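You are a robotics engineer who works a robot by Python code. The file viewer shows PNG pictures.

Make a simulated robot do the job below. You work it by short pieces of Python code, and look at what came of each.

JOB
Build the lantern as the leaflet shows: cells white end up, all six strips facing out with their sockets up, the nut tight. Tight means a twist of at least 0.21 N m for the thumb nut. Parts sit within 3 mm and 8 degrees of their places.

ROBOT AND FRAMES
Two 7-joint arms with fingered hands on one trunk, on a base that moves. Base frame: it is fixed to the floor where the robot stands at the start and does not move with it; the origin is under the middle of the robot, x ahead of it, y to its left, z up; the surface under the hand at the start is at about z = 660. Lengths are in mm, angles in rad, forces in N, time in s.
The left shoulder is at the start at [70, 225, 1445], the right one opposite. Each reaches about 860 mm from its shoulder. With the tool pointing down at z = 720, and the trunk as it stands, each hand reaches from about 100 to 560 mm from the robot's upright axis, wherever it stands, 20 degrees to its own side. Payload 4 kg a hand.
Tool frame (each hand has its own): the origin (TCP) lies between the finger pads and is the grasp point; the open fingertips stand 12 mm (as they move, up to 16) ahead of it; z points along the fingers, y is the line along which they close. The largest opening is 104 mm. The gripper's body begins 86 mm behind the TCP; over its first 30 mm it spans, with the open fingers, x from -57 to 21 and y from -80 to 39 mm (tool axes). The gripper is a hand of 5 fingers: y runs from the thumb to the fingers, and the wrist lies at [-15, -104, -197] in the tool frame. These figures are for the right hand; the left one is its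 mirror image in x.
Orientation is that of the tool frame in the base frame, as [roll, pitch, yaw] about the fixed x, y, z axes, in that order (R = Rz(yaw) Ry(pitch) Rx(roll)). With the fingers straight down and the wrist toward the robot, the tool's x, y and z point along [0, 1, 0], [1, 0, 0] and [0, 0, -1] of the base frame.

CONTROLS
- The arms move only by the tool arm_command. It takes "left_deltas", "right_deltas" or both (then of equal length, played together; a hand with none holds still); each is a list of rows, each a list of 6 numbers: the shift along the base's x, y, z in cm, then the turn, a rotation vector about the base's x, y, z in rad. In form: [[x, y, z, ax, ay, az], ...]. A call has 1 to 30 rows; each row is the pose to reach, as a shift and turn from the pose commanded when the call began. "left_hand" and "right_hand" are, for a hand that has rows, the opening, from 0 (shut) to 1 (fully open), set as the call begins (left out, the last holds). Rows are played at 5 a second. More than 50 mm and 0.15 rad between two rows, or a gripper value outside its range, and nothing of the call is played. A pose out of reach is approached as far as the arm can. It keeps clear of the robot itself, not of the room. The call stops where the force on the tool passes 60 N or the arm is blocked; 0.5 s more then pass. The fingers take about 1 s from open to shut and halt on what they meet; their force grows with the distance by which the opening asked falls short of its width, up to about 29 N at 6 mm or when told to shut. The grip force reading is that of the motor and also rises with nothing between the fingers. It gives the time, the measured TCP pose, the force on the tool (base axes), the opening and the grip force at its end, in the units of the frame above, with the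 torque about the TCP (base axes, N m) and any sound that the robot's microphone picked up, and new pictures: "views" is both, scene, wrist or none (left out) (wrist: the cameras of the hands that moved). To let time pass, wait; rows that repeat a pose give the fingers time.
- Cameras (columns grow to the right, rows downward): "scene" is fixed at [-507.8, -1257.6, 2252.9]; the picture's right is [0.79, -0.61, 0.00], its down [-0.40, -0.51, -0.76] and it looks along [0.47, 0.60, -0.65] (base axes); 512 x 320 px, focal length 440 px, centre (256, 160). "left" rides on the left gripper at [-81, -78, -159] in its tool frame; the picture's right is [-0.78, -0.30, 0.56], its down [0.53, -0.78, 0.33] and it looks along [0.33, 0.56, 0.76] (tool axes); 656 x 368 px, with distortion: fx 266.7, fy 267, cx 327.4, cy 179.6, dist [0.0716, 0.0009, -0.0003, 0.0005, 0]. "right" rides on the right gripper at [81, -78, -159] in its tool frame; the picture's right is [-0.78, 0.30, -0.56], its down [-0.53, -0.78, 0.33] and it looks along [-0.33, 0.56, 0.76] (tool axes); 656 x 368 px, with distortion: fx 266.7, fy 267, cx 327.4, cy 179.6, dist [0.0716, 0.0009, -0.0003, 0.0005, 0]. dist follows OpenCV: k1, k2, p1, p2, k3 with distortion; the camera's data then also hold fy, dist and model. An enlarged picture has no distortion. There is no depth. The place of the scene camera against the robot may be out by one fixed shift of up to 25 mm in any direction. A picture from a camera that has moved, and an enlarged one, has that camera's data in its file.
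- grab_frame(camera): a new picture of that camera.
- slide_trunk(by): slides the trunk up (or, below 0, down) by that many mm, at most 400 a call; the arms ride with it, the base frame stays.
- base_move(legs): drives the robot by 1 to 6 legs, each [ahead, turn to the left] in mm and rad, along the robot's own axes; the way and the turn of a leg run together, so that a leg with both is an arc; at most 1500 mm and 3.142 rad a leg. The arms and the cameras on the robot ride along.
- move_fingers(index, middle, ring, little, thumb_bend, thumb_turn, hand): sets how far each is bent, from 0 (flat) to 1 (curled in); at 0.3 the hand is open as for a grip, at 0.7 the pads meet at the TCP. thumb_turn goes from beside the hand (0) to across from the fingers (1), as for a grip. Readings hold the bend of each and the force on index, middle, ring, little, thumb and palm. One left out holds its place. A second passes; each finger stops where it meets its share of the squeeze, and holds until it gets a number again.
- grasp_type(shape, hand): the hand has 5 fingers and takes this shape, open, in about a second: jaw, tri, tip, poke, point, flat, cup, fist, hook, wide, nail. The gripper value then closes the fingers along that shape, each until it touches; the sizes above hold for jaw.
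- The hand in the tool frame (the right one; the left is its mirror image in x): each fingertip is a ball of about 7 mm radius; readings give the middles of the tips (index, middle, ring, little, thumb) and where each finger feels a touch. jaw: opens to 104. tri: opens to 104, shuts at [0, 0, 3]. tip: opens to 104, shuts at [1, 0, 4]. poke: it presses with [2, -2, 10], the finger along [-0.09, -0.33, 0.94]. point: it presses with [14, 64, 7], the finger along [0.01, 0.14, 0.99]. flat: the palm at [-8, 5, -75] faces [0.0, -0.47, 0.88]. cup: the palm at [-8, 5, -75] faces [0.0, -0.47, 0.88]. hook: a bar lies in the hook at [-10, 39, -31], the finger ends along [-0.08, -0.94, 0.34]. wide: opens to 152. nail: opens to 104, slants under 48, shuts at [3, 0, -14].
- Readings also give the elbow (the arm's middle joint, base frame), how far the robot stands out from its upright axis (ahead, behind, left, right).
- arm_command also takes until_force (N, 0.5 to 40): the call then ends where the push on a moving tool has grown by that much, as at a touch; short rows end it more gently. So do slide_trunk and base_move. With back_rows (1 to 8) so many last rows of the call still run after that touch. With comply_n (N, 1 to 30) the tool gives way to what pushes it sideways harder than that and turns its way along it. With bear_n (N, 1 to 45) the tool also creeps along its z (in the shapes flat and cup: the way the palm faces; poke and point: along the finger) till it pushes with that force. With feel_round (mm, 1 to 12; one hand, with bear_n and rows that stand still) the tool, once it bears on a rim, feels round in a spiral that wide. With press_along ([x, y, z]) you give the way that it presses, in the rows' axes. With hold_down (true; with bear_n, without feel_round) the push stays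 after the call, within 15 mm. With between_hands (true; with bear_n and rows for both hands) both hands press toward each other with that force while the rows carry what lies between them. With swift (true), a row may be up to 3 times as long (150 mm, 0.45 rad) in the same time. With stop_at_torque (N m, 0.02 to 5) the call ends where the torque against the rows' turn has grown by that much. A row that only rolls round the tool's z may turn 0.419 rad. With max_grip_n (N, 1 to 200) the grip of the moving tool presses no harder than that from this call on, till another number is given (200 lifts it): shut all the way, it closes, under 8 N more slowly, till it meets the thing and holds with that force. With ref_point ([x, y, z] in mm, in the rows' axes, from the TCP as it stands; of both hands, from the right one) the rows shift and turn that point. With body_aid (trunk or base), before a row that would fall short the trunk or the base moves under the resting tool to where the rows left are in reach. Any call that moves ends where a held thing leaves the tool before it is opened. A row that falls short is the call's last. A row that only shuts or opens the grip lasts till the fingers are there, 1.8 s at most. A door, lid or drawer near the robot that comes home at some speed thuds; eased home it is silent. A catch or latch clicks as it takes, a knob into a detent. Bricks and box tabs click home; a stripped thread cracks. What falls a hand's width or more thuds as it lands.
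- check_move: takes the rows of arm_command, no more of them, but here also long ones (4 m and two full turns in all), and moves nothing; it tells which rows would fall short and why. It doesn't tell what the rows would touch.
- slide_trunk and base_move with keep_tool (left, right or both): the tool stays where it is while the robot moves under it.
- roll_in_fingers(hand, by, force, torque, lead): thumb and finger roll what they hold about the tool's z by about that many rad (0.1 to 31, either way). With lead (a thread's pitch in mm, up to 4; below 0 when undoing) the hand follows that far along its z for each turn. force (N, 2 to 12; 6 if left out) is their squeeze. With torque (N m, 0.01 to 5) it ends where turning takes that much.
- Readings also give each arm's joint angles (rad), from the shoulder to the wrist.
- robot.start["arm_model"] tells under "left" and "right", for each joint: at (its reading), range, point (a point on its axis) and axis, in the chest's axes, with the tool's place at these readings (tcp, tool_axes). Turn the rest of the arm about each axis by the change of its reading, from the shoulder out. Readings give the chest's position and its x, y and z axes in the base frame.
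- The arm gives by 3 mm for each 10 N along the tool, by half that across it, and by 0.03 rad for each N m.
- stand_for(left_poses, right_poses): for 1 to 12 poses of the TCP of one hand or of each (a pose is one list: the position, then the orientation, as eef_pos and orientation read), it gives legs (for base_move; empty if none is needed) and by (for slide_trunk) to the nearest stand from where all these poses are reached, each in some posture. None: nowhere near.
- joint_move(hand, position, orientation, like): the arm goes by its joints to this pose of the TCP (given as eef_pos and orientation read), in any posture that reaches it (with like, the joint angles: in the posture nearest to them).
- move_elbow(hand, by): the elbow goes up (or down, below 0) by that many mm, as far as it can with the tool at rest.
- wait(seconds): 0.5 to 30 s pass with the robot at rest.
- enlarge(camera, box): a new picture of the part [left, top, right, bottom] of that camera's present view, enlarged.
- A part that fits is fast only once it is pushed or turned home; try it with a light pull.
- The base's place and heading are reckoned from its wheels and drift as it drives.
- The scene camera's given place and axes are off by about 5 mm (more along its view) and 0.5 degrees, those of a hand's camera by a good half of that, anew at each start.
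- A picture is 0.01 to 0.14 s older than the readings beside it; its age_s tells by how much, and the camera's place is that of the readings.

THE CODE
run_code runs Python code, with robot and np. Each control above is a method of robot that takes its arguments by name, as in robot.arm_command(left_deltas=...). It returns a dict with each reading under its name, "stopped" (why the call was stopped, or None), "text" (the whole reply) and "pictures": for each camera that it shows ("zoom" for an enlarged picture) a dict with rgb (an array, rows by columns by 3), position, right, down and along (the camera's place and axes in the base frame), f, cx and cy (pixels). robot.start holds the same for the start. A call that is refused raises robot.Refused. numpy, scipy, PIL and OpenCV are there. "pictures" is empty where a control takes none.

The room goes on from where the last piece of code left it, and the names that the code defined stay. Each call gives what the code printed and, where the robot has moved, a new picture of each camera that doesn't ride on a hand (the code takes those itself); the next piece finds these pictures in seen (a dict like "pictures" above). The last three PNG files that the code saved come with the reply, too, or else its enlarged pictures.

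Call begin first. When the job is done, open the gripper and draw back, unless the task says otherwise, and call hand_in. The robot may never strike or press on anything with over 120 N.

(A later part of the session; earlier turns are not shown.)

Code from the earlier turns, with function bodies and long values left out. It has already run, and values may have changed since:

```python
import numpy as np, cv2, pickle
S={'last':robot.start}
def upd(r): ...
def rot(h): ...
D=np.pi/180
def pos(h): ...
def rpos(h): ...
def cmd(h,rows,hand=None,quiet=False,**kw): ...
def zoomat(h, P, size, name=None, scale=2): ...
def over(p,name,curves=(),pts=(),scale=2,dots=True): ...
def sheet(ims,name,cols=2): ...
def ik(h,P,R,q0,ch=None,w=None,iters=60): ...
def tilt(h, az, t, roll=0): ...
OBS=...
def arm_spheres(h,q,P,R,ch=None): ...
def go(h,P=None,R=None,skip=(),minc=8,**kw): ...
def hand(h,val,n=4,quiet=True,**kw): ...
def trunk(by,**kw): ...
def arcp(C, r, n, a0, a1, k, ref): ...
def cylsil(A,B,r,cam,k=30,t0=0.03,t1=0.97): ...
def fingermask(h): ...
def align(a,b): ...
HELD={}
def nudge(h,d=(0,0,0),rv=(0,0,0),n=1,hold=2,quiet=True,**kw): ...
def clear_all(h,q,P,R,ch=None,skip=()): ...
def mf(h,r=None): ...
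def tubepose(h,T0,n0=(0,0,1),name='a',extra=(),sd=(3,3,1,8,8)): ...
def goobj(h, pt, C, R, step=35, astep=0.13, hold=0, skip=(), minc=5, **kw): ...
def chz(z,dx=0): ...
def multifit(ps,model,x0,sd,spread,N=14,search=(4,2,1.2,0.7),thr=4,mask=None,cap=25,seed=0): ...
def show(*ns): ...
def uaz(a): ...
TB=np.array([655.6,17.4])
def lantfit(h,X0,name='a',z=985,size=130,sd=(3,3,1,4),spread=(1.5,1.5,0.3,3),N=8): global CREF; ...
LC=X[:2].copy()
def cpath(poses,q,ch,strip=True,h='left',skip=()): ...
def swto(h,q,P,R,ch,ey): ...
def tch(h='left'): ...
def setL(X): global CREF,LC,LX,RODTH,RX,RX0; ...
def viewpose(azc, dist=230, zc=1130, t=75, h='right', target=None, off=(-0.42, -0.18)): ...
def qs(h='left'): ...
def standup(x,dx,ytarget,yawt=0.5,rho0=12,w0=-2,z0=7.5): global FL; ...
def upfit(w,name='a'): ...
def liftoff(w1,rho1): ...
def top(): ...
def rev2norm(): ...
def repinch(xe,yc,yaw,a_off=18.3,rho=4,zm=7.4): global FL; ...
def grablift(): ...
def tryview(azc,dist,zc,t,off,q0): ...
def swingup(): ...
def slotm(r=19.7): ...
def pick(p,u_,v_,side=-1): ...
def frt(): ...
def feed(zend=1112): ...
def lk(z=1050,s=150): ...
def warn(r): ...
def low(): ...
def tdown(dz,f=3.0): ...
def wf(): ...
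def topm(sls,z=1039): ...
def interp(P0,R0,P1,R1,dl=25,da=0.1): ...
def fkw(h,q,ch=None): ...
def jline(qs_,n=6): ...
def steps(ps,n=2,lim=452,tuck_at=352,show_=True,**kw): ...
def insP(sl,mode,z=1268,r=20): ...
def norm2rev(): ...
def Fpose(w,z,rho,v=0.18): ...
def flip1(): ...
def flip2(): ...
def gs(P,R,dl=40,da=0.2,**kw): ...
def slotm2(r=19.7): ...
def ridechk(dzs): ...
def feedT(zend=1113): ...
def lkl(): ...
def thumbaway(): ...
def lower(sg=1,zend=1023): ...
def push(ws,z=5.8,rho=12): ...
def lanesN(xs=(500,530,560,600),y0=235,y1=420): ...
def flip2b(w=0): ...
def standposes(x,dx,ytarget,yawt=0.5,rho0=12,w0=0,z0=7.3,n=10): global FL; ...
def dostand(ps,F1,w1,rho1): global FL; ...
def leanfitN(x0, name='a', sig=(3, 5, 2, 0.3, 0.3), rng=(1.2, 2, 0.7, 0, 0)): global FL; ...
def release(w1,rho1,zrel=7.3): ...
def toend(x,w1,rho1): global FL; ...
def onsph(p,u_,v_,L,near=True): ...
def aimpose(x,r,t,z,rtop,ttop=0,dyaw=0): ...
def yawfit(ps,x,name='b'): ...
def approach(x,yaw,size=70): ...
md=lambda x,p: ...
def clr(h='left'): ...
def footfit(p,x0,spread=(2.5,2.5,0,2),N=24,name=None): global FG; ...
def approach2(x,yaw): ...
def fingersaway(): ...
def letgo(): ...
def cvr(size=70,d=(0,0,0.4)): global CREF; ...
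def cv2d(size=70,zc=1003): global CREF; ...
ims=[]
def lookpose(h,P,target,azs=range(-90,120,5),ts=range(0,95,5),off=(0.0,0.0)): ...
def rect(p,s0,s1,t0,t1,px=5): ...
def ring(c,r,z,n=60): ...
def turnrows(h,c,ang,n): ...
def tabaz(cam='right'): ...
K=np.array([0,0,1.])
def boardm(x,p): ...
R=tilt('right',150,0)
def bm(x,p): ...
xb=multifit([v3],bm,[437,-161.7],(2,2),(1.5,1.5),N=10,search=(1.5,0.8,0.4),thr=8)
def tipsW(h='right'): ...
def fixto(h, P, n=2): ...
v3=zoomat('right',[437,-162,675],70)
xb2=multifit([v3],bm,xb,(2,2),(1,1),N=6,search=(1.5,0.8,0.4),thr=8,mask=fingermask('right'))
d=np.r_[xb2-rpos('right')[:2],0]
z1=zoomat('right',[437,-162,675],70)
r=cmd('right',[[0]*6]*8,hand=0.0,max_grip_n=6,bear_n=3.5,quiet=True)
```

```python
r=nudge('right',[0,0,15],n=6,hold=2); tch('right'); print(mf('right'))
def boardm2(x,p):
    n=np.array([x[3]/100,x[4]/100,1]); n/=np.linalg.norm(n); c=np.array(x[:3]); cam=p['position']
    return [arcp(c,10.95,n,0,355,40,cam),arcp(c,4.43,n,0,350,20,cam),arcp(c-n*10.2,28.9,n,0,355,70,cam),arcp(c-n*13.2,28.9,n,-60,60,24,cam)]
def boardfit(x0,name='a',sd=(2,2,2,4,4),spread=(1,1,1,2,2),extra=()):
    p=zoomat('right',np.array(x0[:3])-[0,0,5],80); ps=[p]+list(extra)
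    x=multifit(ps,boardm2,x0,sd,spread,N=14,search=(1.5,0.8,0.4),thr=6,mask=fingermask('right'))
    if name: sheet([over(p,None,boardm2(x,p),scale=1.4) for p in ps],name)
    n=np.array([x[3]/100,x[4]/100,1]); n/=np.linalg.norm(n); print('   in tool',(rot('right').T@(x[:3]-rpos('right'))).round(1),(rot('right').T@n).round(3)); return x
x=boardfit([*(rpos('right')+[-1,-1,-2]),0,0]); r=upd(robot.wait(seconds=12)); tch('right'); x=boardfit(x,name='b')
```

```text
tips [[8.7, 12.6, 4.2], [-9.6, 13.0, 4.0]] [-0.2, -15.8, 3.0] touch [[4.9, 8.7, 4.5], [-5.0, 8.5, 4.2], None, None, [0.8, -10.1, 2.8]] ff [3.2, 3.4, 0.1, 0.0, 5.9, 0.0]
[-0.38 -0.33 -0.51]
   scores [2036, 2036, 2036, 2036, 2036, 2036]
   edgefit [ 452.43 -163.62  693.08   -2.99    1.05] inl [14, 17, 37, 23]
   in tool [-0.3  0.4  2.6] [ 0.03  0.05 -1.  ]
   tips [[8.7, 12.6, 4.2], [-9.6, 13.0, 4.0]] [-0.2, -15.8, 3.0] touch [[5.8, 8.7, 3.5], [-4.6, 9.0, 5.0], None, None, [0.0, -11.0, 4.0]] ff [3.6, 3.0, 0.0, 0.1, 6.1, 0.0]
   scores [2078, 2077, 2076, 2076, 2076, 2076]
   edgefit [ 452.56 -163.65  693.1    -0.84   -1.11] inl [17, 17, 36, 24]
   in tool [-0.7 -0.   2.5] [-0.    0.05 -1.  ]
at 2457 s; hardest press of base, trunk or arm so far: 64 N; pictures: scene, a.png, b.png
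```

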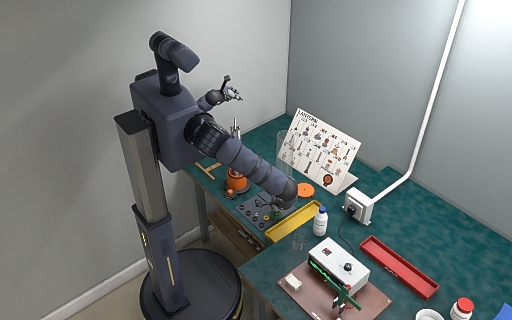

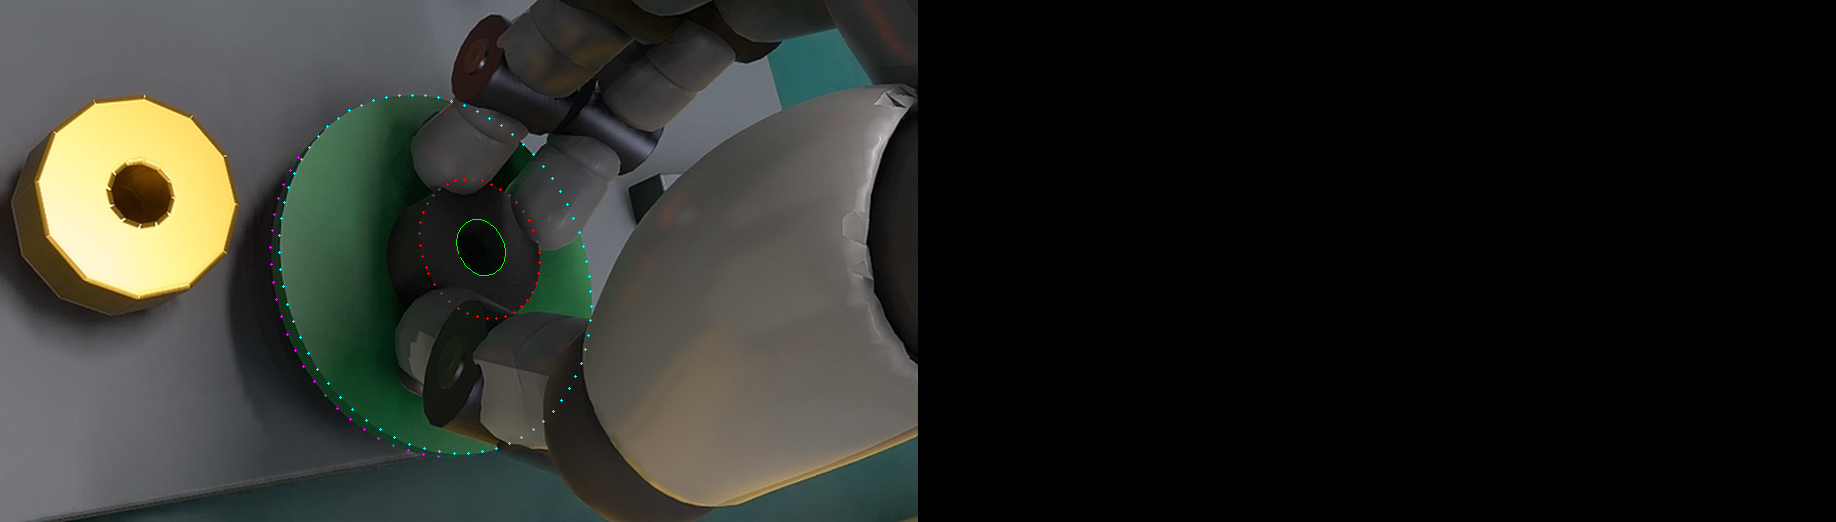

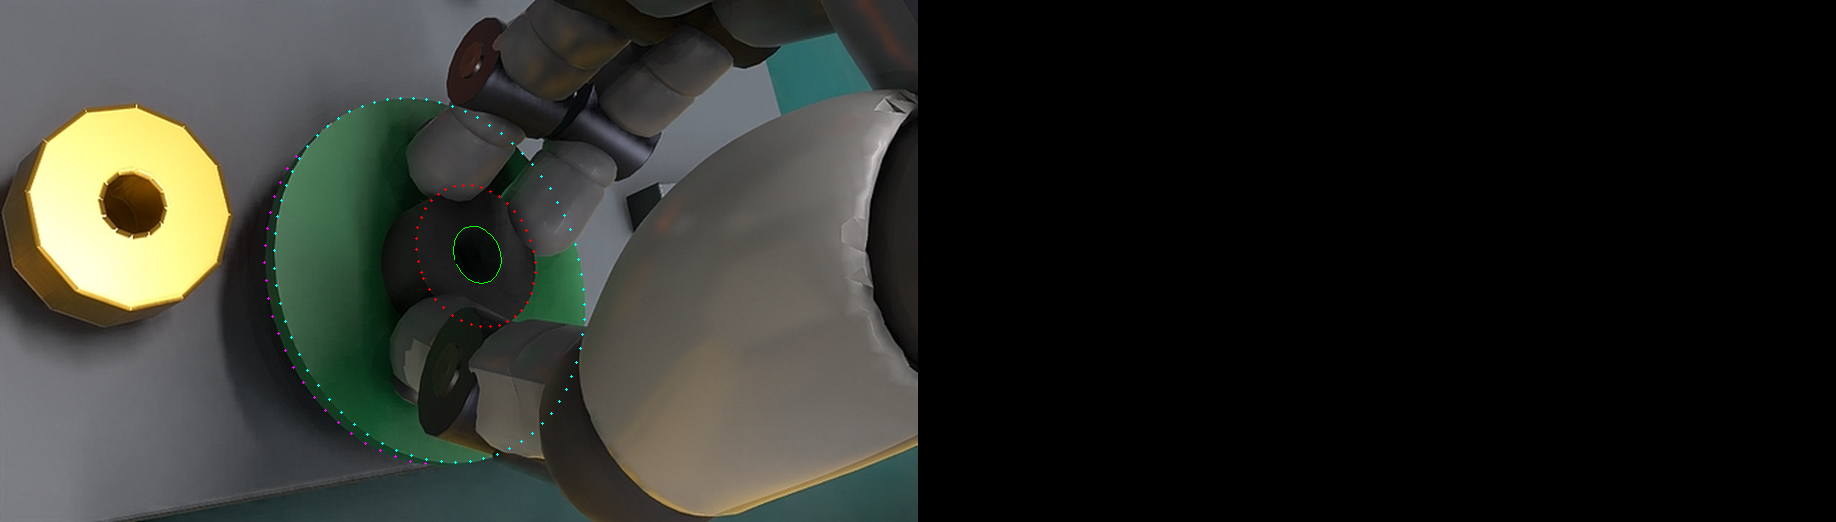

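```python
BP=rot('right').T@(x[:3]-rpos('right')); BN=np.array([0.01,0.055,-1.0]); BN/=np.linalg.norm(BN)
def camuv(h,P,R,tg):
    s=1 if h=='right' else -1; cam=np.array([81*s,-78,-159.]); rt_=np.array([-0.78,0.30*s,-0.56*s]); dn=np.array([-0.53*s,-0.78,0.33]); al=np.array([-0.33*s,0.56,0.76])
    C=np.array(P)+R@cam; d=R.T@(np.array(tg)-C); return d@rt_/(d@al),d@dn/(d@al),C,d@al
ch=chz(1441); q0=np.array(S['last']['left_joint angles']); res=[]; tg=np.r_[LC,1095]
for az in range(-130,-19,10):
    for t in (60,75,90):
        R=tilt('left',az,t)
        for azc in range(70,200,15):
            for dist in (220,280):
                C=np.r_[LC+dist*uaz(azc)[:2],1130]; P=C-R@np.array([-81,-78,-159.]); u_,v_,_,dd=camuv('left',P,R,tg)
                if dd<0 or not(0.35<u_<0.95 and abs(v_)<0.5) or np.linalg.norm(P[:2]-LC)<110: continue
                q,e=ik('left',P,R,q0,ch)
                if e>1e-3: continue
                q=swto('left',q,P,R,ch,270); cl=clear_all('left',q,P,R,ch); m=min(cl.values())
                if m>50: res.append((az,t,azc,dist,P.round(),round(u_,2),round(v_,2),round(m),q.round(2)))
for r_ in res[:40]: print(r_)
```

```text
(-70, 60, 145, 280, array([307., 220., 980.]), np.float64(0.61), np.float64(-0.44), 51, array([-0.79,  0.12,  0.32,  1.92, -1.44,  0.72,  2.7 ]))
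(-70, 75, 145, 280, array([ 319.,  187., 1011.]), np.float64(0.39), np.float64(-0.24), 70, array([-0.76,  0.12,  0.25,  1.87, -1.15,  0.76,  2.59]))
(-60, 60, 145, 280, array([317., 240., 980.]), np.float64(0.8), np.float64(-0.3), 61, array([-0.83,  0.12,  0.29,  1.94, -1.37,  0.52,  2.7 ]))
(-60, 60, 160, 280, array([283., 175., 980.]), np.float64(0.52), np.float64(-0.5), 99, array([-0.95,  0.12,  0.09,  2.  , -1.18,  0.33,  2.42]))
(-60, 75, 145, 280, array([ 334.,  209., 1011.]), np.float64(0.53), np.float64(-0.1), 78, array([-0.79,  0.14,  0.21,  1.88, -0.98,  0.57,  2.48]))
(-50, 60, 160, 280, array([289., 196., 980.]), np.float64(0.71), np.float64(-0.37), 106, array([-0.98,  0.13,  0.04,  2.01, -0.66,  0.17,  1.96]))
(-50, 75, 130, 220, array([ 434.,  241., 1011.]), np.float64(0.88), np.float64(0.38), 63, array([-0.56,  0.12,  0.21,  1.81, -1.21,  0.39,  2.74]))
(-50, 75, 145, 280, array([ 346.,  233., 1011.]), np.float64(0.67), np.float64(0.06), 88, array([-0.81,  0.12,  0.2 ,  1.89, -0.78,  0.43,  2.31]))
(-50, 75, 160, 280, array([ 312.,  169., 1011.]), np.float64(0.46), np.float64(-0.17), 74, array([-0.91,  0.14, -0.02,  1.94, -0.27,  0.35,  1.72]))
(-50, 90, 130, 280, array([ 412.,  267., 1049.]), np.float64(0.58), np.float64(0.49), 53, array([-0.59,  0.12,  0.29,  1.76, -0.74,  0.6 ,  2.49]))
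(-50, 90, 145, 280, array([ 363.,  213., 1049.]), np.float64(0.4), np.float64(0.2), 73, array([-0.76,  0.13,  0.12,  1.85, -0.43,  0.55,  2.12]))
(-40, 75, 145, 280, array([ 352.,  259., 1011.]), np.float64(0.84), np.float64(0.25), 98, array([-0.83,  0.13,  0.15,  1.9 , -0.28,  0.3 ,  1.87]))
(-40, 75, 160, 280, array([ 319.,  195., 1011.]), np.float64(0.6), np.float64(-0.02), 88, array([-0.92,  0.14, -0.05,  1.94,  0.29,  0.35,  1.2 ]))
(-40, 90, 145, 280, array([ 373.,  242., 1049.]), np.float64(0.51), np.float64(0.39), 84, array([-0.76,  0.14,  0.09,  1.85, -0.04,  0.48,  1.77]))
(-30, 90, 160, 280, array([ 344.,  208., 1049.]), np.float64(0.45), np.float64(0.29), 77, array([-0.84,  0.15, -0.14,  1.89,  0.6 ,  0.62,  1.05]))
(-20, 90, 160, 280, array([ 343.,  239., 1049.]), np.float64(0.58), np.float64(0.49), 93, array([-0.83,  0.14, -0.16,  1.89,  0.83,  0.72,  0.85]))
at 2457 s; hardest press of base, trunk or arm so far: 64 N; pictures: none, as the robot has not moved
```

```python
def level(h,N,az):
    R0=tilt(h,az,0); return align(R0@N,np.array([0,0,1.]))@R0
RB=level('right',BN,150)
goobj('right',BP,[455,-150,790],RB,step=20); top(); tch('right')
goobj('right',BP,[455,-60,1130],RB,step=22); tch('right'); qs('right')
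goobj('right',BP,np.r_[LC+[0,-5],1180],RB,step=22); tch('right'); qs('right')
x=boardfit([*(rpos('right')+rot('right')@BP),0,0],name='b')
sheet([over(zoomat('right',np.r_[LC,1080],120),None,[ring(LC,3.1,1094.5,20),ring(LC,6,1043.5,20)],scale=1.4)],'a')
```

```text
left pos [ 549.8  259.4 1195.3] rpy [179.9  55.1 169.6] F [0.2, 0.0, -0.6] T [0.01, 0.0, -0.01] gap 32.3 ff [0.1, 0.1, 0.1, 0.1, 0.0, 0.0]
right pos [ 453.5 -147.5  887.1] rpy [176.8  -0.6 150.2] F [0.7, 0.3, 0.3] T [-0.01, 0.02, 0.02] gap 14.3 ff [3.4, 3.1, 0.1, 0.0, 5.9, 0.0]
   chest [27.8, -2.0, 1441.6] [-937.0, 3.0]
   tips [[8.7, 12.6, 4.2], [-9.6, 13.0, 4.0]] [-0.2, -15.8, 3.0] touch [[5.2, 8.8, 4.3], [-5.5, 8.9, 4.1], None, None, [0.1, -10.6, 3.2]] ff [3.4, 3.1, 0.1, 0.0, 5.9, 0.0]
   tips [[8.7, 12.1, 3.9], [-9.6, 13.0, 4.0]] [-0.2, -15.8, 3.0] touch [[6.1, 8.7, 4.0], [-5.5, 9.6, 4.2], None, None, [0.1, -10.2, 3.0]] ff [3.5, 2.9, 0.0, 0.0, 5.5, 0.0]
     [368.1, -401.5, 1520.6] [1.906, 0.595, -2.412, 2.143, 0.583, -0.342, 1.187] out 375.0
   tips [[8.7, 12.1, 3.9], [-9.6, 13.0, 4.0]] [-0.2, -15.8, 3.0] touch [[4.8, 9.1, 4.1], [-5.1, 9.4, 4.0], None, None, [0.7, -10.0, 2.2]] ff [3.5, 2.9, 0.0, 0.0, 5.5, 0.0]
     [412.6, -256.0, 1527.8] [1.868, 0.141, -2.075, 1.995, 0.88, -0.613, 1.269] out 374.0
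   scores [1865, 1840, 1840, 1840, 1840, 1840]
   edgefit [ 429.53  119.99 1179.34    0.88   -2.39] inl [18, 20, 27, 24]
   in tool [-0.8  0.2  2.6] [-0.01  0.04 -1.  ]
at 2466 s; hardest press of base, trunk or arm so far: 64 N; pictures: scene, b.png, a.png
```

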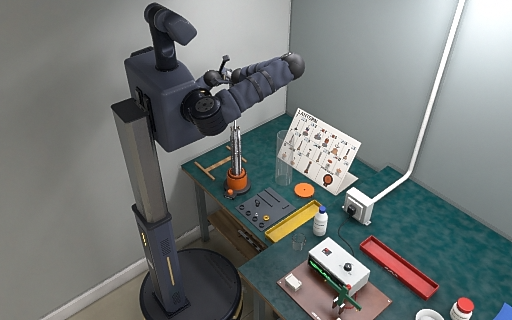

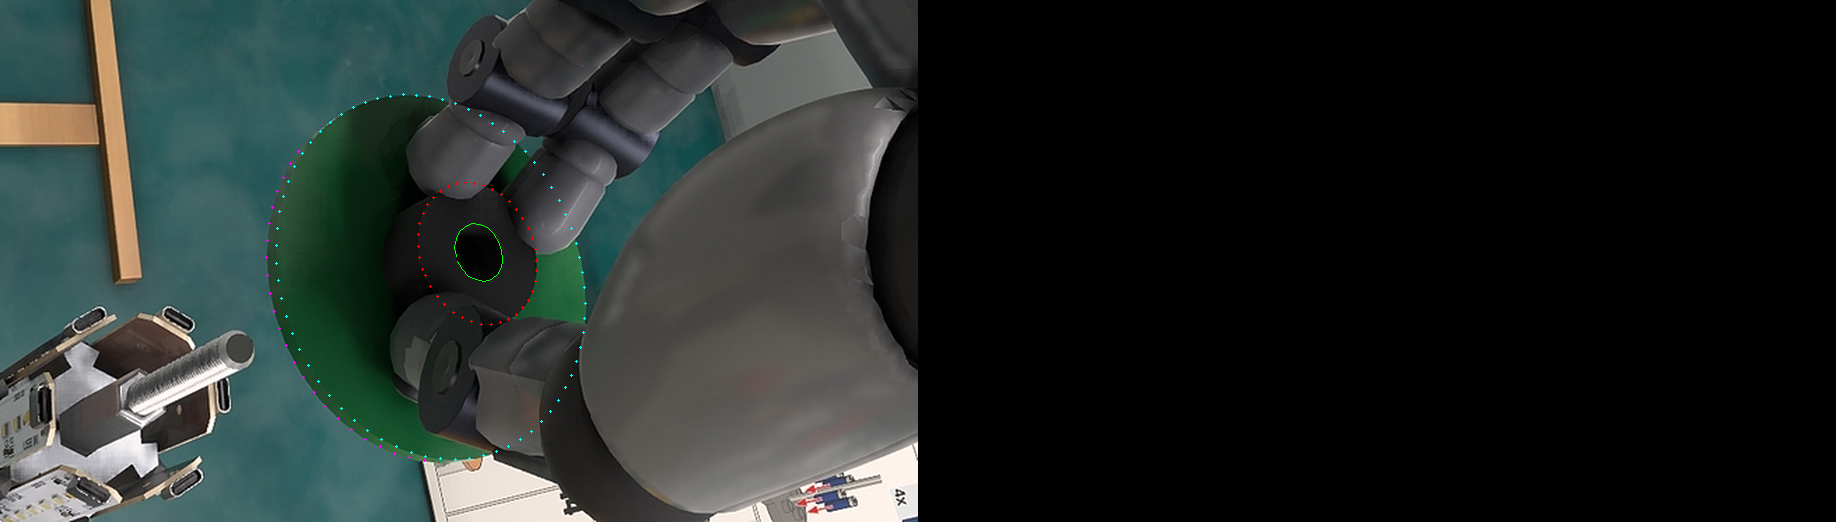

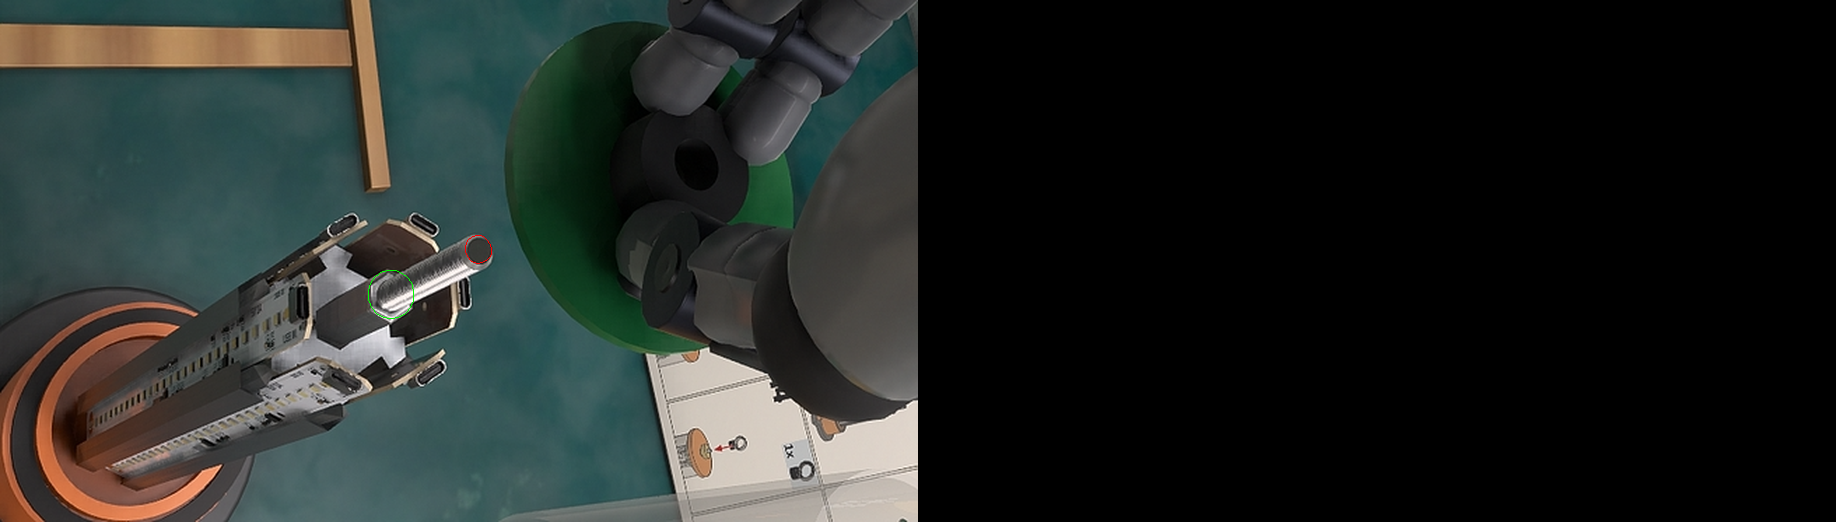

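```python
def rodtop(c0,name=None,size=50):
    p=zoomat('right',np.r_[c0,1090],size)
    md=lambda x,p:[arcp(np.r_[x[:2],1094.5],3.1,K,0,350,30,p['position'])]+cylsil(np.r_[x[:2],1075],np.r_[x[:2],1092],3.9,p['position'],k=12)
    x=multifit([p],md,c0,(2,2),(0.8,0.8),N=10,search=(1.0,0.5,0.3),thr=8); ims.append(over(p,None,md(x,p),scale=1.4)); return x
ims=[]; RT=rodtop(LC)
BB=rot('right').T@(x[:3]-rpos('right'))-13.2*BN   # bottom of the hole in the tool
def alignto(h,pt,C,n=2,tol=0.35):
    for k in range(n):
        d=np.array(C,float)-(rpos(h)+rot(h)@pt)
        if np.linalg.norm(d[:2])<tol and abs(d[2])<1: break
        nudge(h,d,hold=2)
    print('   at',(rpos(h)+rot(h)@pt).round(2))
goobj('right',BB,np.r_[RT,1101],RB,step=15,skip=('rod',),hold=2); alignto('right',BB,np.r_[RT,1101])
x=boardfit([*(rpos('right')+rot('right')@BP),0,0],name=None); n=np.array([x[3]/100,x[4]/100,1]); print('hole bottom',x[:3]-13.2*n)
p=zoomat('right',np.r_[LC,1030],100); ims.append(over(p,None,topm([LX[3]+60*k for k in range(6)])+[ring(RT,6,1043.5,20)],scale=1.4)); sheet(ims,'a')
X=lantfit('right',LX,name='b',z=975,size=110)
```

```text
scores [1274, 1264, 1261, 1261, 1260, 1260]
   edgefit [430.23 124.08] inl [29, 12, 12]
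   at [ 429.34  124.73 1103.44]
   scores [1942, 1939, 1938, 1938, 1938, 1937]
   edgefit [ 429.    124.62 1114.64    1.65   -1.55] inl [17, 19, 30, 24]
   in tool [-0.5 -0.2  4.6] [-0.01  0.04 -1.  ]
hole bottom [ 428.78  124.83 1101.44]
   scores [4321, 4321, 4321, 3281, 3274, 2395]
   edgefit [ 430.06  124.54 1003.58   -0.53] inl [24, 24, 13, 22, 6, 6, 24, 24, 16, 24, 6, 6]
at 2469 s; hardest press of base, trunk or arm so far: 64 N; pictures: scene, a.png, b.png
```

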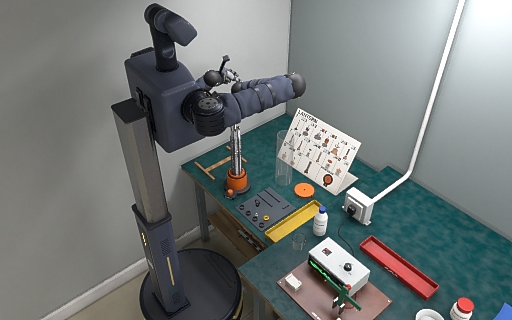

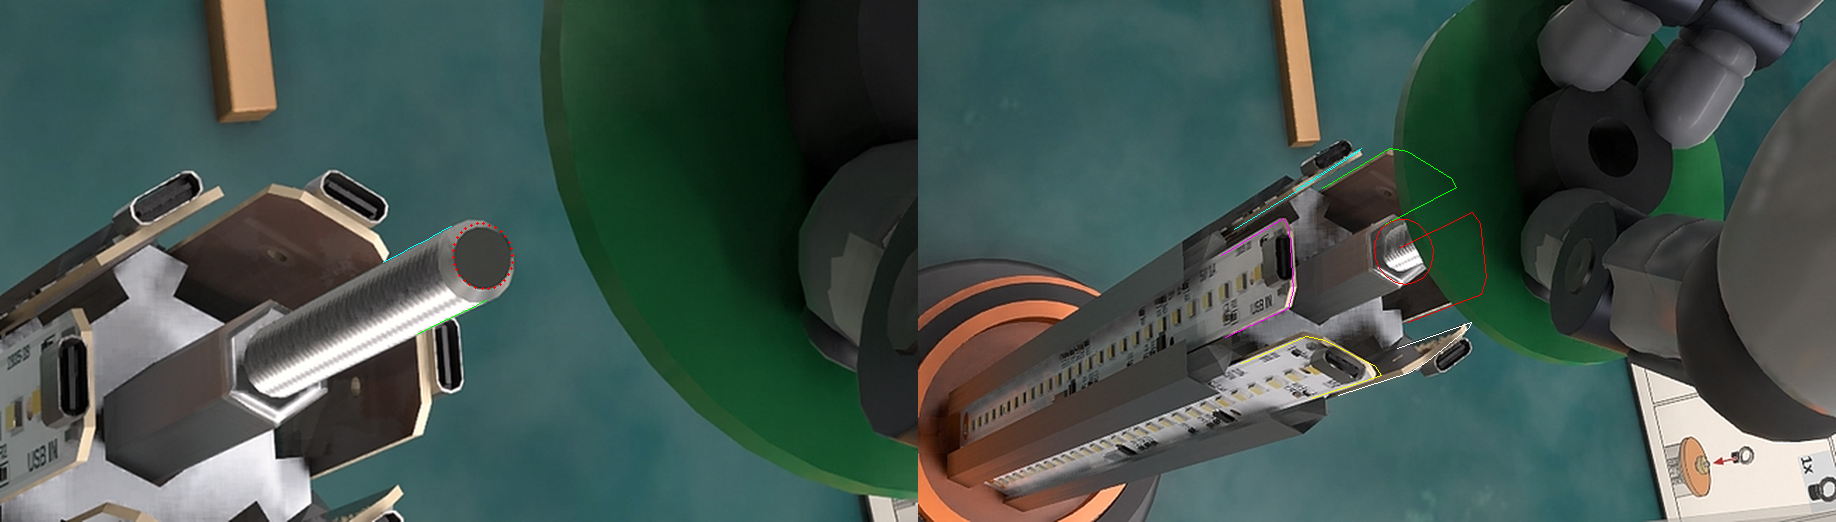

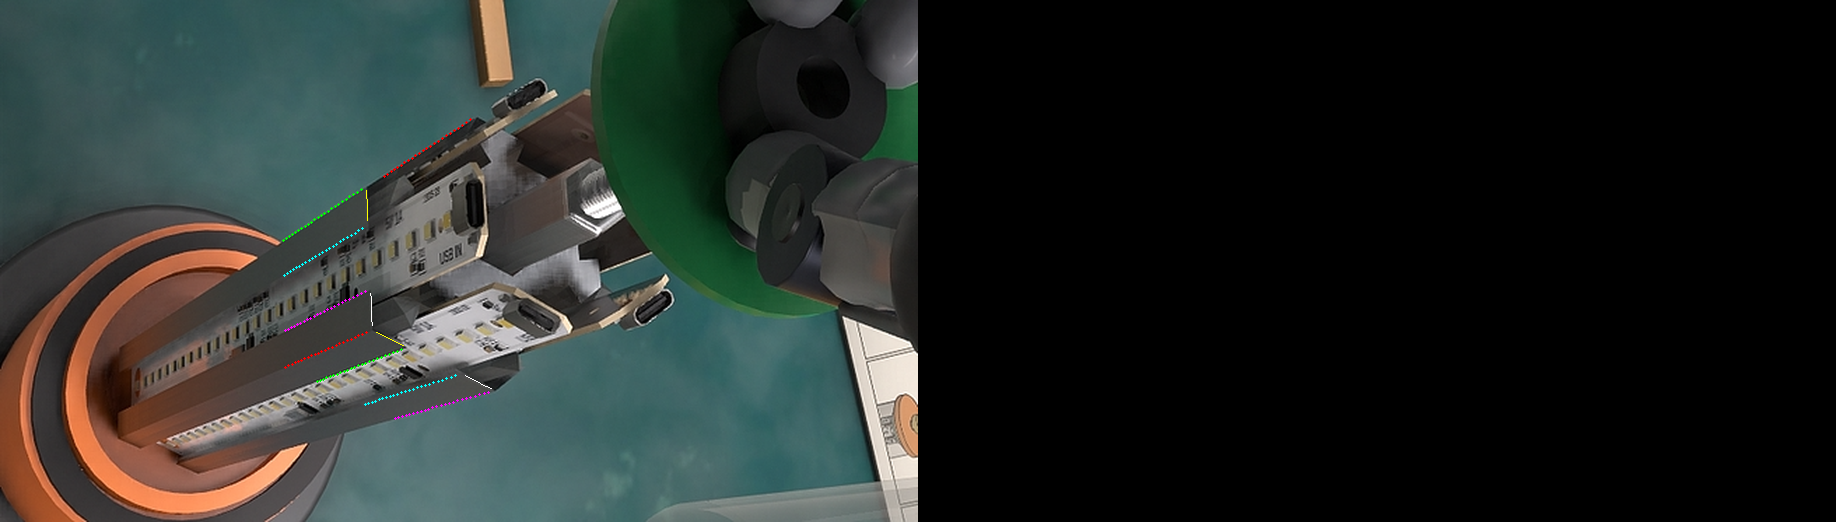

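```python
nudge('right',[1.4,-0.5,-3],n=2,hold=2)
x=boardfit([430,124.3,1111.6,1,-1],name=None); n=np.array([x[3]/100,x[4]/100,1]); hbm=x[:3]-13.2*n; X=lantfit('right',LX,name=None,z=975,size=110); print('hole bottom',hbm,'axis',X)
d=np.r_[X[:2]+[0.1,-0.15]-hbm[:2],0]; print(d)
if np.linalg.norm(d)>0.4: nudge('right',d,hold=2)
r=nudge('right',[0,0,-14],n=14,hold=1,until_force=1.5); print(r['stopped'],mf('right'),pos('right')); tch('right')
x=boardfit([430,124.3,pos('right')[2]-2.6,1,-1],name='a')
```

```text
scores [1933, 1933, 1932, 1932, 1932, 1932]
   edgefit [ 430.3   124.03 1111.95    1.48   -1.87] inl [20, 18, 32, 24]
   in tool [-0.4  1.   4.6] [-0.01  0.04 -1.  ]
   scores [3615, 3615, 3615, 3615, 3615, 2580]
   edgefit [ 429.35  125.19 1003.6    -0.44] inl [24, 13, 23, 6, 6, 24, 24, 19, 24, 5, 6]
hole bottom [ 430.11  124.27 1098.75] axis [ 429.35  125.19 1003.6    -0.44]
[-0.65  0.76  0.  ]
None [ 0.8 -0.5 -0.1] [ 429.67  124.52 1101.08]
   tips [[9.6, 13.0, 3.9], [-9.6, 13.0, 4.0]] [-1.5, -16.0, 3.3] touch [[5.0, 8.8, 4.0], [-4.9, 9.0, 4.2], None, None, [0.4, -9.9, 3.8]] ff [2.9, 3.6, 0.1, 0.1, 5.2, 0.0]
   scores [2070, 2070, 2070, 2070, 2069, 2069]
   edgefit [ 429.9   124.81 1097.82    1.94   -0.65] inl [21, 19, 36, 23]
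   in tool [ 1.  -1.4  3.7] [-0.01  0.05 -1.  ]
at 2474 s; hardest press of base, trunk or arm so far: 64 N; pictures: scene, a.png
```

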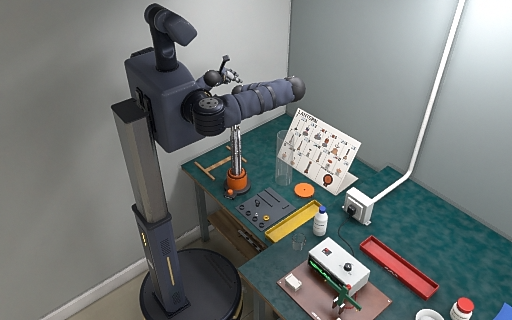

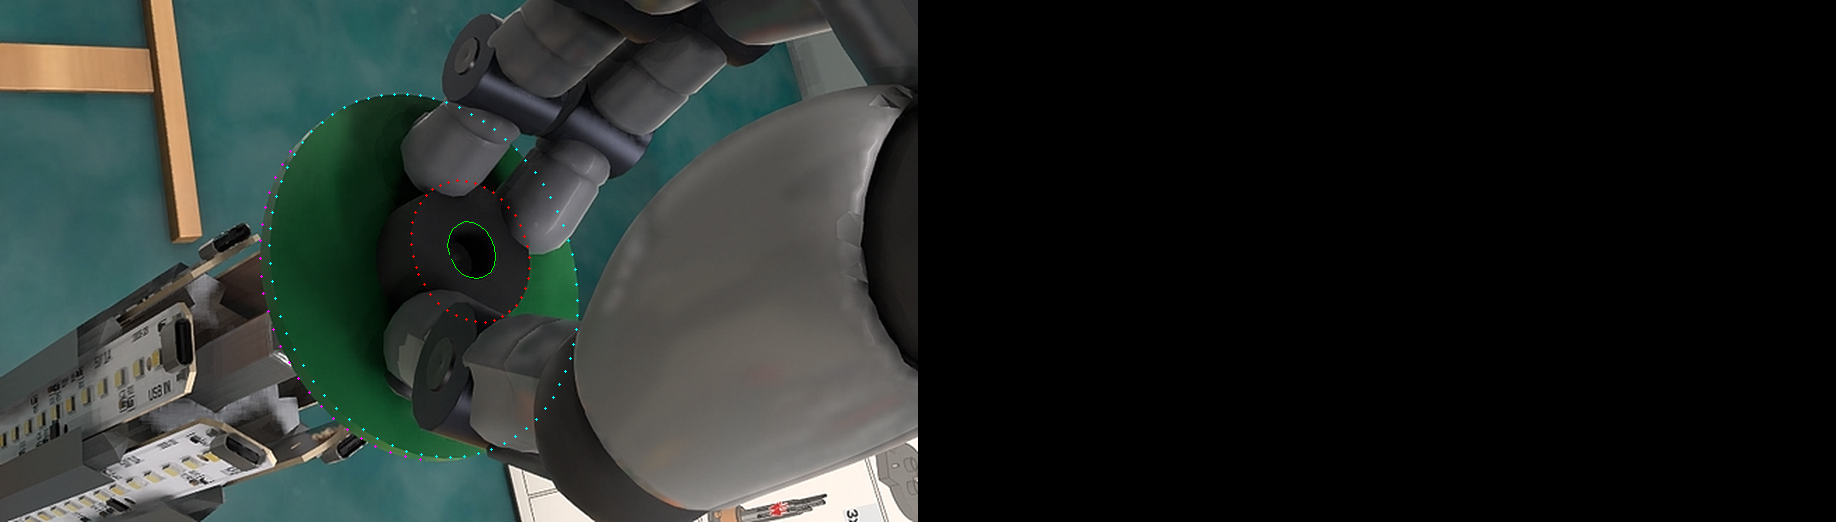

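```python
r=nudge('right',[0.3,-0.2,-36],n=12,hold=1,until_force=2.5); print(r['stopped'],mf('right'),pos('right'))
if not r['stopped']:
    r=nudge('right',[0,0,-9],n=9,hold=1,until_force=2); print(r['stopped'],mf('right'),pos('right')); tch('right')
x=boardfit([430,124.3,pos('right')[2]-3.2,0,0],name='a')
```

```text
None [-0.3  0.1 -1.2] [ 429.93  124.38 1065.22]
STOPPED stopped in row 10 (right hand): the force on the tool changed by as much as was asked; the commanded pose now lies on the row's line, as far along as the tool got
stopped in row 10 (right hand): the force on the tool changed by as much as was asked; the commanded pose now lies on the row's line, as far along as the tool got [-0.3 -1.1  0.2] [ 429.93  124.38 1057.1 ]
   tips [[9.6, 13.0, 3.9], [-9.6, 13.0, 4.0]] [0.4, -15.8, 3.0] touch [[4.9, 9.3, 5.1], [-5.1, 8.7, 3.8], None, None, [0.1, -10.0, 4.4]] ff [3.2, 3.7, 0.0, 0.0, 5.5, 0.1]
   scores [1735, 1734, 1733, 1725, 1725, 1720]
   edgefit [ 430.14  124.59 1054.21   -0.05   -0.27] inl [15, 10, 30, 23]
   in tool [0.3 0.8 2.9] [ 0.01  0.05 -1.  ]
at 2479 s; hardest press of base, trunk or arm so far: 64 N; pictures: scene, a.png
```

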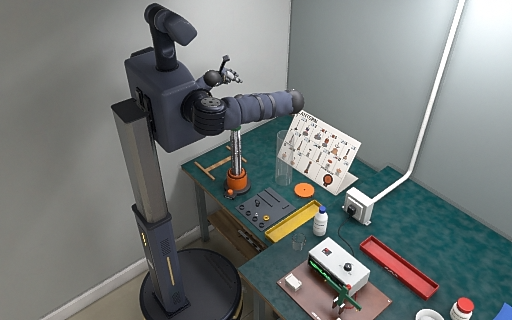

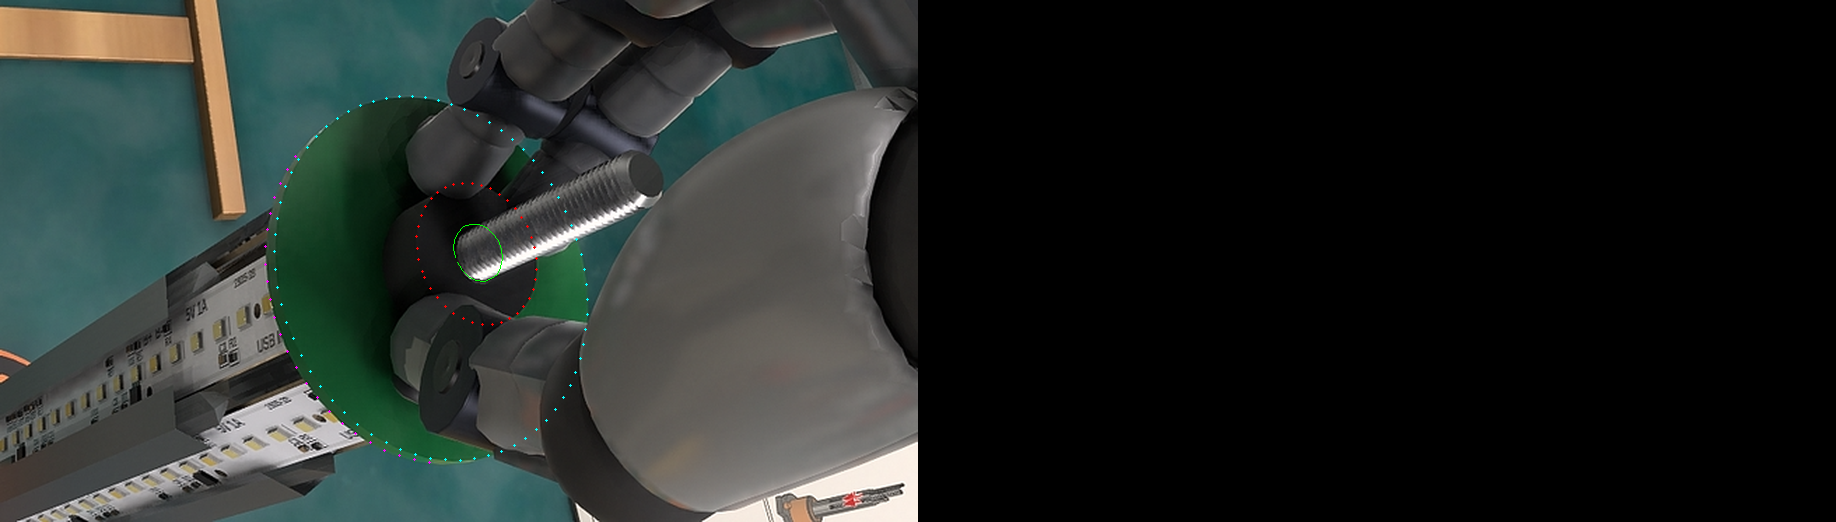

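```python
hand('right',0.0,2,max_grip_n=3); hand('right',0.35,5); nudge('right',[0,0,75],n=5,hold=0)
OBS['board']=(*LC,30,1040,1056)
go('right',[430,10,1130],tilt('right',120,30),quiet=True); go('right',[440,0,1020],tilt('right',100,70),quiet=True)
P,R,_=viewpose(250,275,1048,90,off=(-0.36,0.03),target=np.r_[LC,1040]); go('right',P,R,quiet=True)
p=zoomat('right',np.r_[LC,1045],70); sheet([over(p,None,[],scale=1.4),over(p,None,boardm2([*LC,1054.2,0,0],p),scale=1.4)],'a')
```

```text
at 2489 s; hardest press of base, trunk or arm so far: 64 N; pictures: scene, a.png
```

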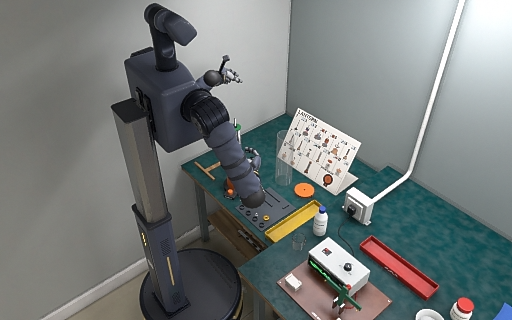

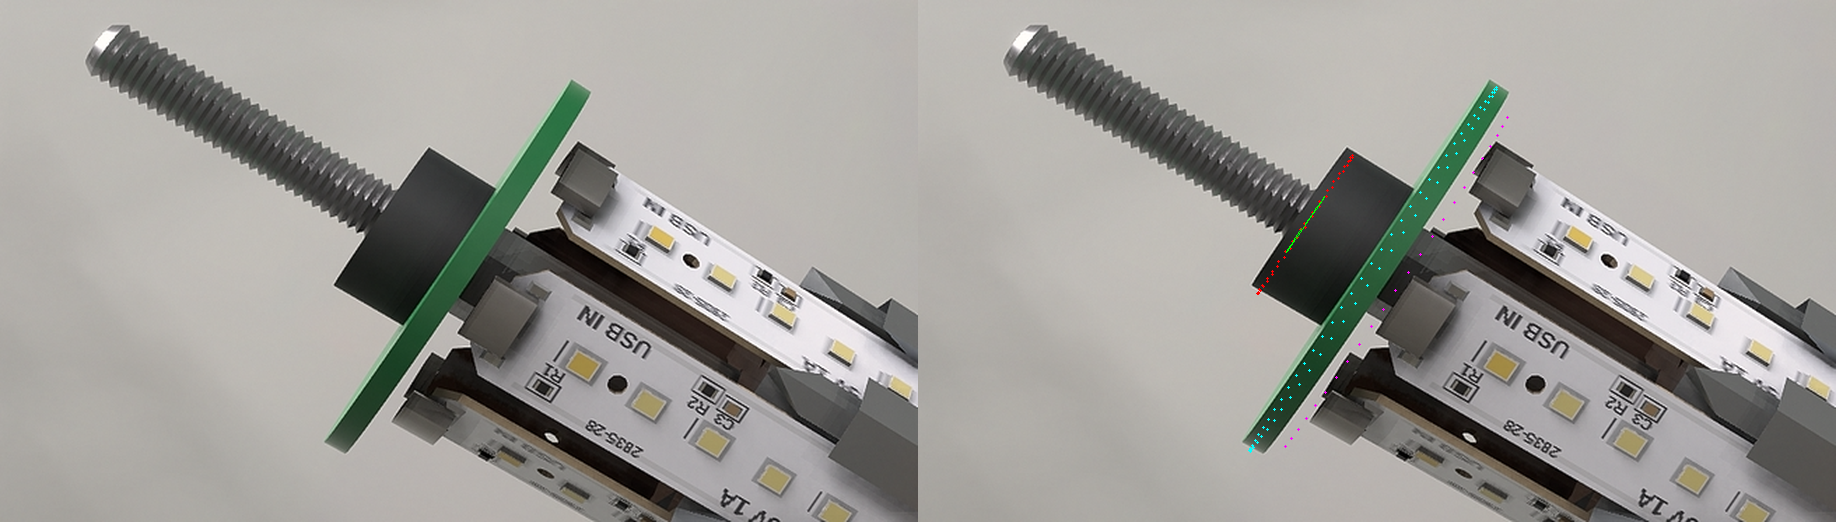

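```python
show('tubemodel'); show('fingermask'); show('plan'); print(TB,HELD.keys())
go('right',[450,-30,1000],tilt('right',80,68),quiet=True)
go('right',[530,-110,900],tilt('right',50,68),quiet=True); qs('right')
T_,n_=tubepose('right',[TB[0]-3,TB[1]-3,960.5],sd=(4,4,1,2,2)); print(T_,n_)
```

```text
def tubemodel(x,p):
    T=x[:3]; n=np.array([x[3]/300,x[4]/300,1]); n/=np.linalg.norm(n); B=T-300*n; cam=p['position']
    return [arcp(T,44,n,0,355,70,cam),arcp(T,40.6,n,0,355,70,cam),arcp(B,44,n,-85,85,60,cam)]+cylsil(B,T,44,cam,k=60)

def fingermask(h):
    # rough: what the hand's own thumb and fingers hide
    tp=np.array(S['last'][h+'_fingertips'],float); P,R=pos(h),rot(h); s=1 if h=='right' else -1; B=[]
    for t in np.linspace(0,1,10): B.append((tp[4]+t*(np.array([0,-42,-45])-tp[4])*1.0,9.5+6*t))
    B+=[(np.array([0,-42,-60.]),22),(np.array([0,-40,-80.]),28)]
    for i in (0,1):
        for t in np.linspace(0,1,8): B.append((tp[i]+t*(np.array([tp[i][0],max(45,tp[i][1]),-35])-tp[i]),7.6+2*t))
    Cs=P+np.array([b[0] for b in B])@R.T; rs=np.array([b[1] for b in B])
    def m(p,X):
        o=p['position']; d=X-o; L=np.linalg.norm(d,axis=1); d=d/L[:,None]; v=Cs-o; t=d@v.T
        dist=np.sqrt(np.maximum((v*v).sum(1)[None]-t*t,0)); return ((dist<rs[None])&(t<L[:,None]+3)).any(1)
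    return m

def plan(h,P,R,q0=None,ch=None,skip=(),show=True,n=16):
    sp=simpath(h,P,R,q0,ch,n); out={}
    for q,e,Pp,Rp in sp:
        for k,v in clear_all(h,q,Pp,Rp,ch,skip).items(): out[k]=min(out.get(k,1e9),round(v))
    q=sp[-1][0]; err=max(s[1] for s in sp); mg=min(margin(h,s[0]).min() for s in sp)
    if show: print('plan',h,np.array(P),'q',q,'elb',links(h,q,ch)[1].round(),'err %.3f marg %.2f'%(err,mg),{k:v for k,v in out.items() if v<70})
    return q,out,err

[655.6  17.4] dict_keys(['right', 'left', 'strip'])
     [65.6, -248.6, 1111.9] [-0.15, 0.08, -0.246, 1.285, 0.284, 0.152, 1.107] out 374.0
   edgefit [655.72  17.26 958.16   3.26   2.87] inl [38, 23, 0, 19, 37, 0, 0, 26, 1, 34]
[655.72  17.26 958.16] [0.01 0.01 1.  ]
at 2492 s; hardest press of base, trunk or arm so far: 64 N; pictures: scene, a.png
```

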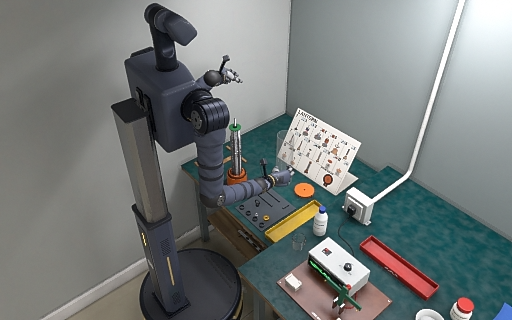

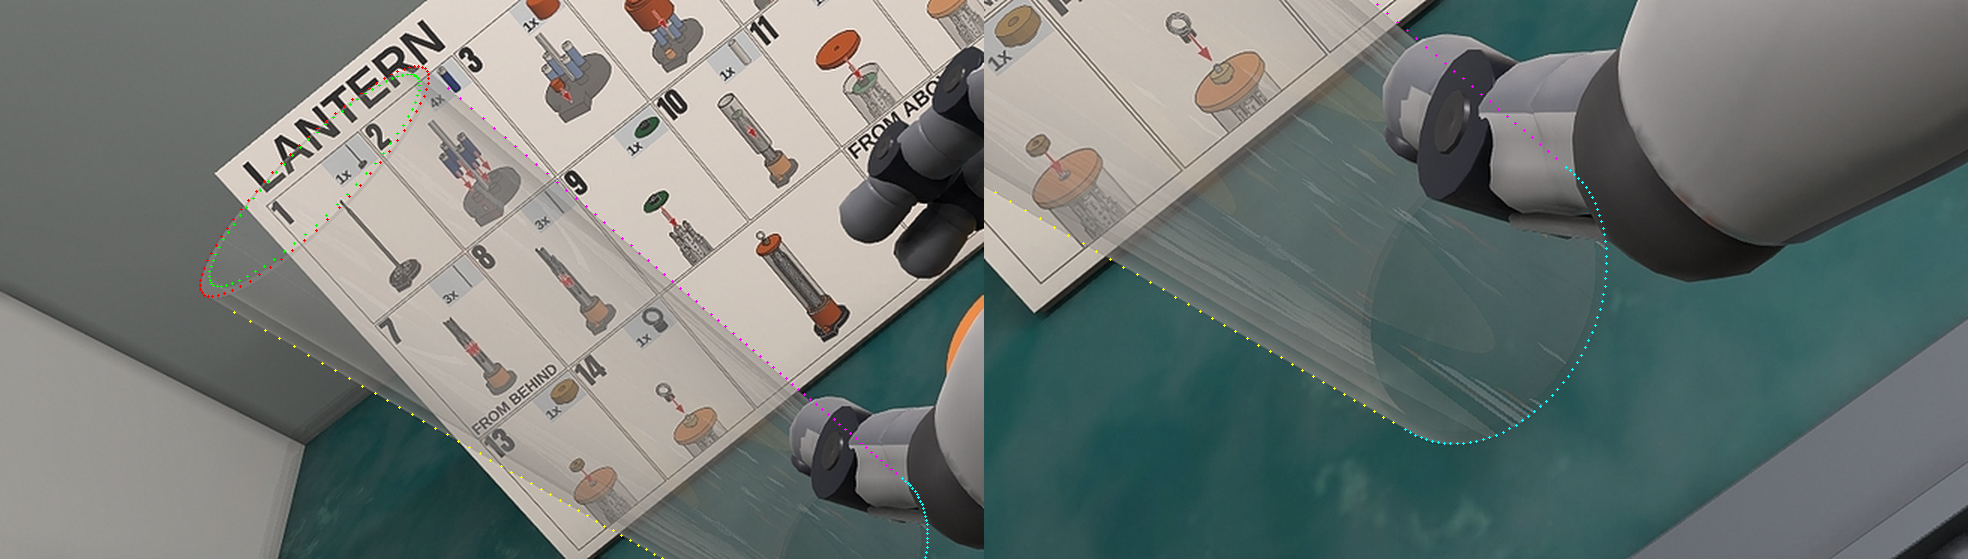

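```python
gs([610,320,1150],tilt('left',-28,40),dl=25,da=0.12,tuck_at=340); clr()
q=np.array(S['last']['left_joint angles']); W,r_=arm_spheres('left',q,rpos('left'),rot('left'),None); print('left to axis',(np.linalg.norm(W[:,:2]-LC,axis=1)-r_).min()); ridechk([-120])
TC=np.array([654,16.]); q0=np.array(S['last']['right_joint angles'])
def gp(c,z,az,d=4,t=68): return np.r_[np.array(c)-d*uaz(az)[:2],z],tilt('right',az,t)
ch=chz(1321); q=ik('right',pos('right'),rot('right'),q0,ch)[0]
q=cpath([gp(TC,865,65,90),gp(TC,865,65),gp(TC,1000,65)],q,ch,strip=False,h='right',skip=('tube',))
q=cpath([gp(TC,1120,65),gp([600,10],1320,80),gp(LC,1320,100),gp(LC,1100,100),gp(LC,962,100)],q,chz(1441),strip=False,h='right',skip=('tube',))
```

```text
tuck [ 151.  346. 1138.] -> [ 145.1  251.5 1111.7] tcp off [-0.5 -0.6 -0.2]
     [173.4, 313.5, 1131.2] [0.175, 0.267, 0.045, 2.004, -0.065, -1.328, 1.342] out 397.0
{'wall': 67}
left to axis 115.12965843709162
-120 [{'wall': 67}, {}]
[616. -66. 865.] [ 0.17  0.29 -0.54  1.34  0.56 -0.09  1.11] [ 168. -311. 1010.] err 0.000 m 0.40 {} strip {}
[652.  12. 865.] [ 0.28  0.05 -0.49  1.13  0.45 -0.1   1.05] [ 204. -234. 1009.] err 0.000 m 0.45 {} strip {}
[ 652.   12. 1000.] [ 0.22 -0.03 -0.31  1.6   0.28 -0.57  1.09] [ 188. -209. 1004.] err 0.000 m 0.37 {} strip {}
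[ 652.   12. 1120.] [ 0.22 -0.03 -0.31  1.6   0.28 -0.57  1.09] [ 188. -209. 1124.] err 0.000 m 0.37 {} strip {}
[ 599.    6. 1320.] [ 0.49  0.11 -0.29  2.01  0.59 -1.17  1.16] [ 266. -256. 1159.] err 0.000 m 0.37 {} strip {}
[ 431.  120. 1320.] [ 0.35  0.02 -0.57  2.27  0.59 -1.28  1.19] [ 225. -221. 1137.] err 0.000 m 0.24 {} strip {}
[ 431.  120. 1100.] [ 0.06  0.22 -0.69  1.87  0.79 -0.6   0.74] [ 130. -287. 1118.] err 0.000 m 0.24 {'rod': 10, 'core': 39, 'strips': 39, 'board': 26} strip {}
[431. 120. 962.] [ 0.19  0.28 -0.97  1.4   1.77 -0.19 -0.17] [ 167. -302. 1127.] err 0.000 m 0.63 {'rod': 7, 'core': -9, 'strips': -9, 'board': -9} strip {}
at 2497 s; hardest press of base, trunk or arm so far: 64 N; pictures: scene
```

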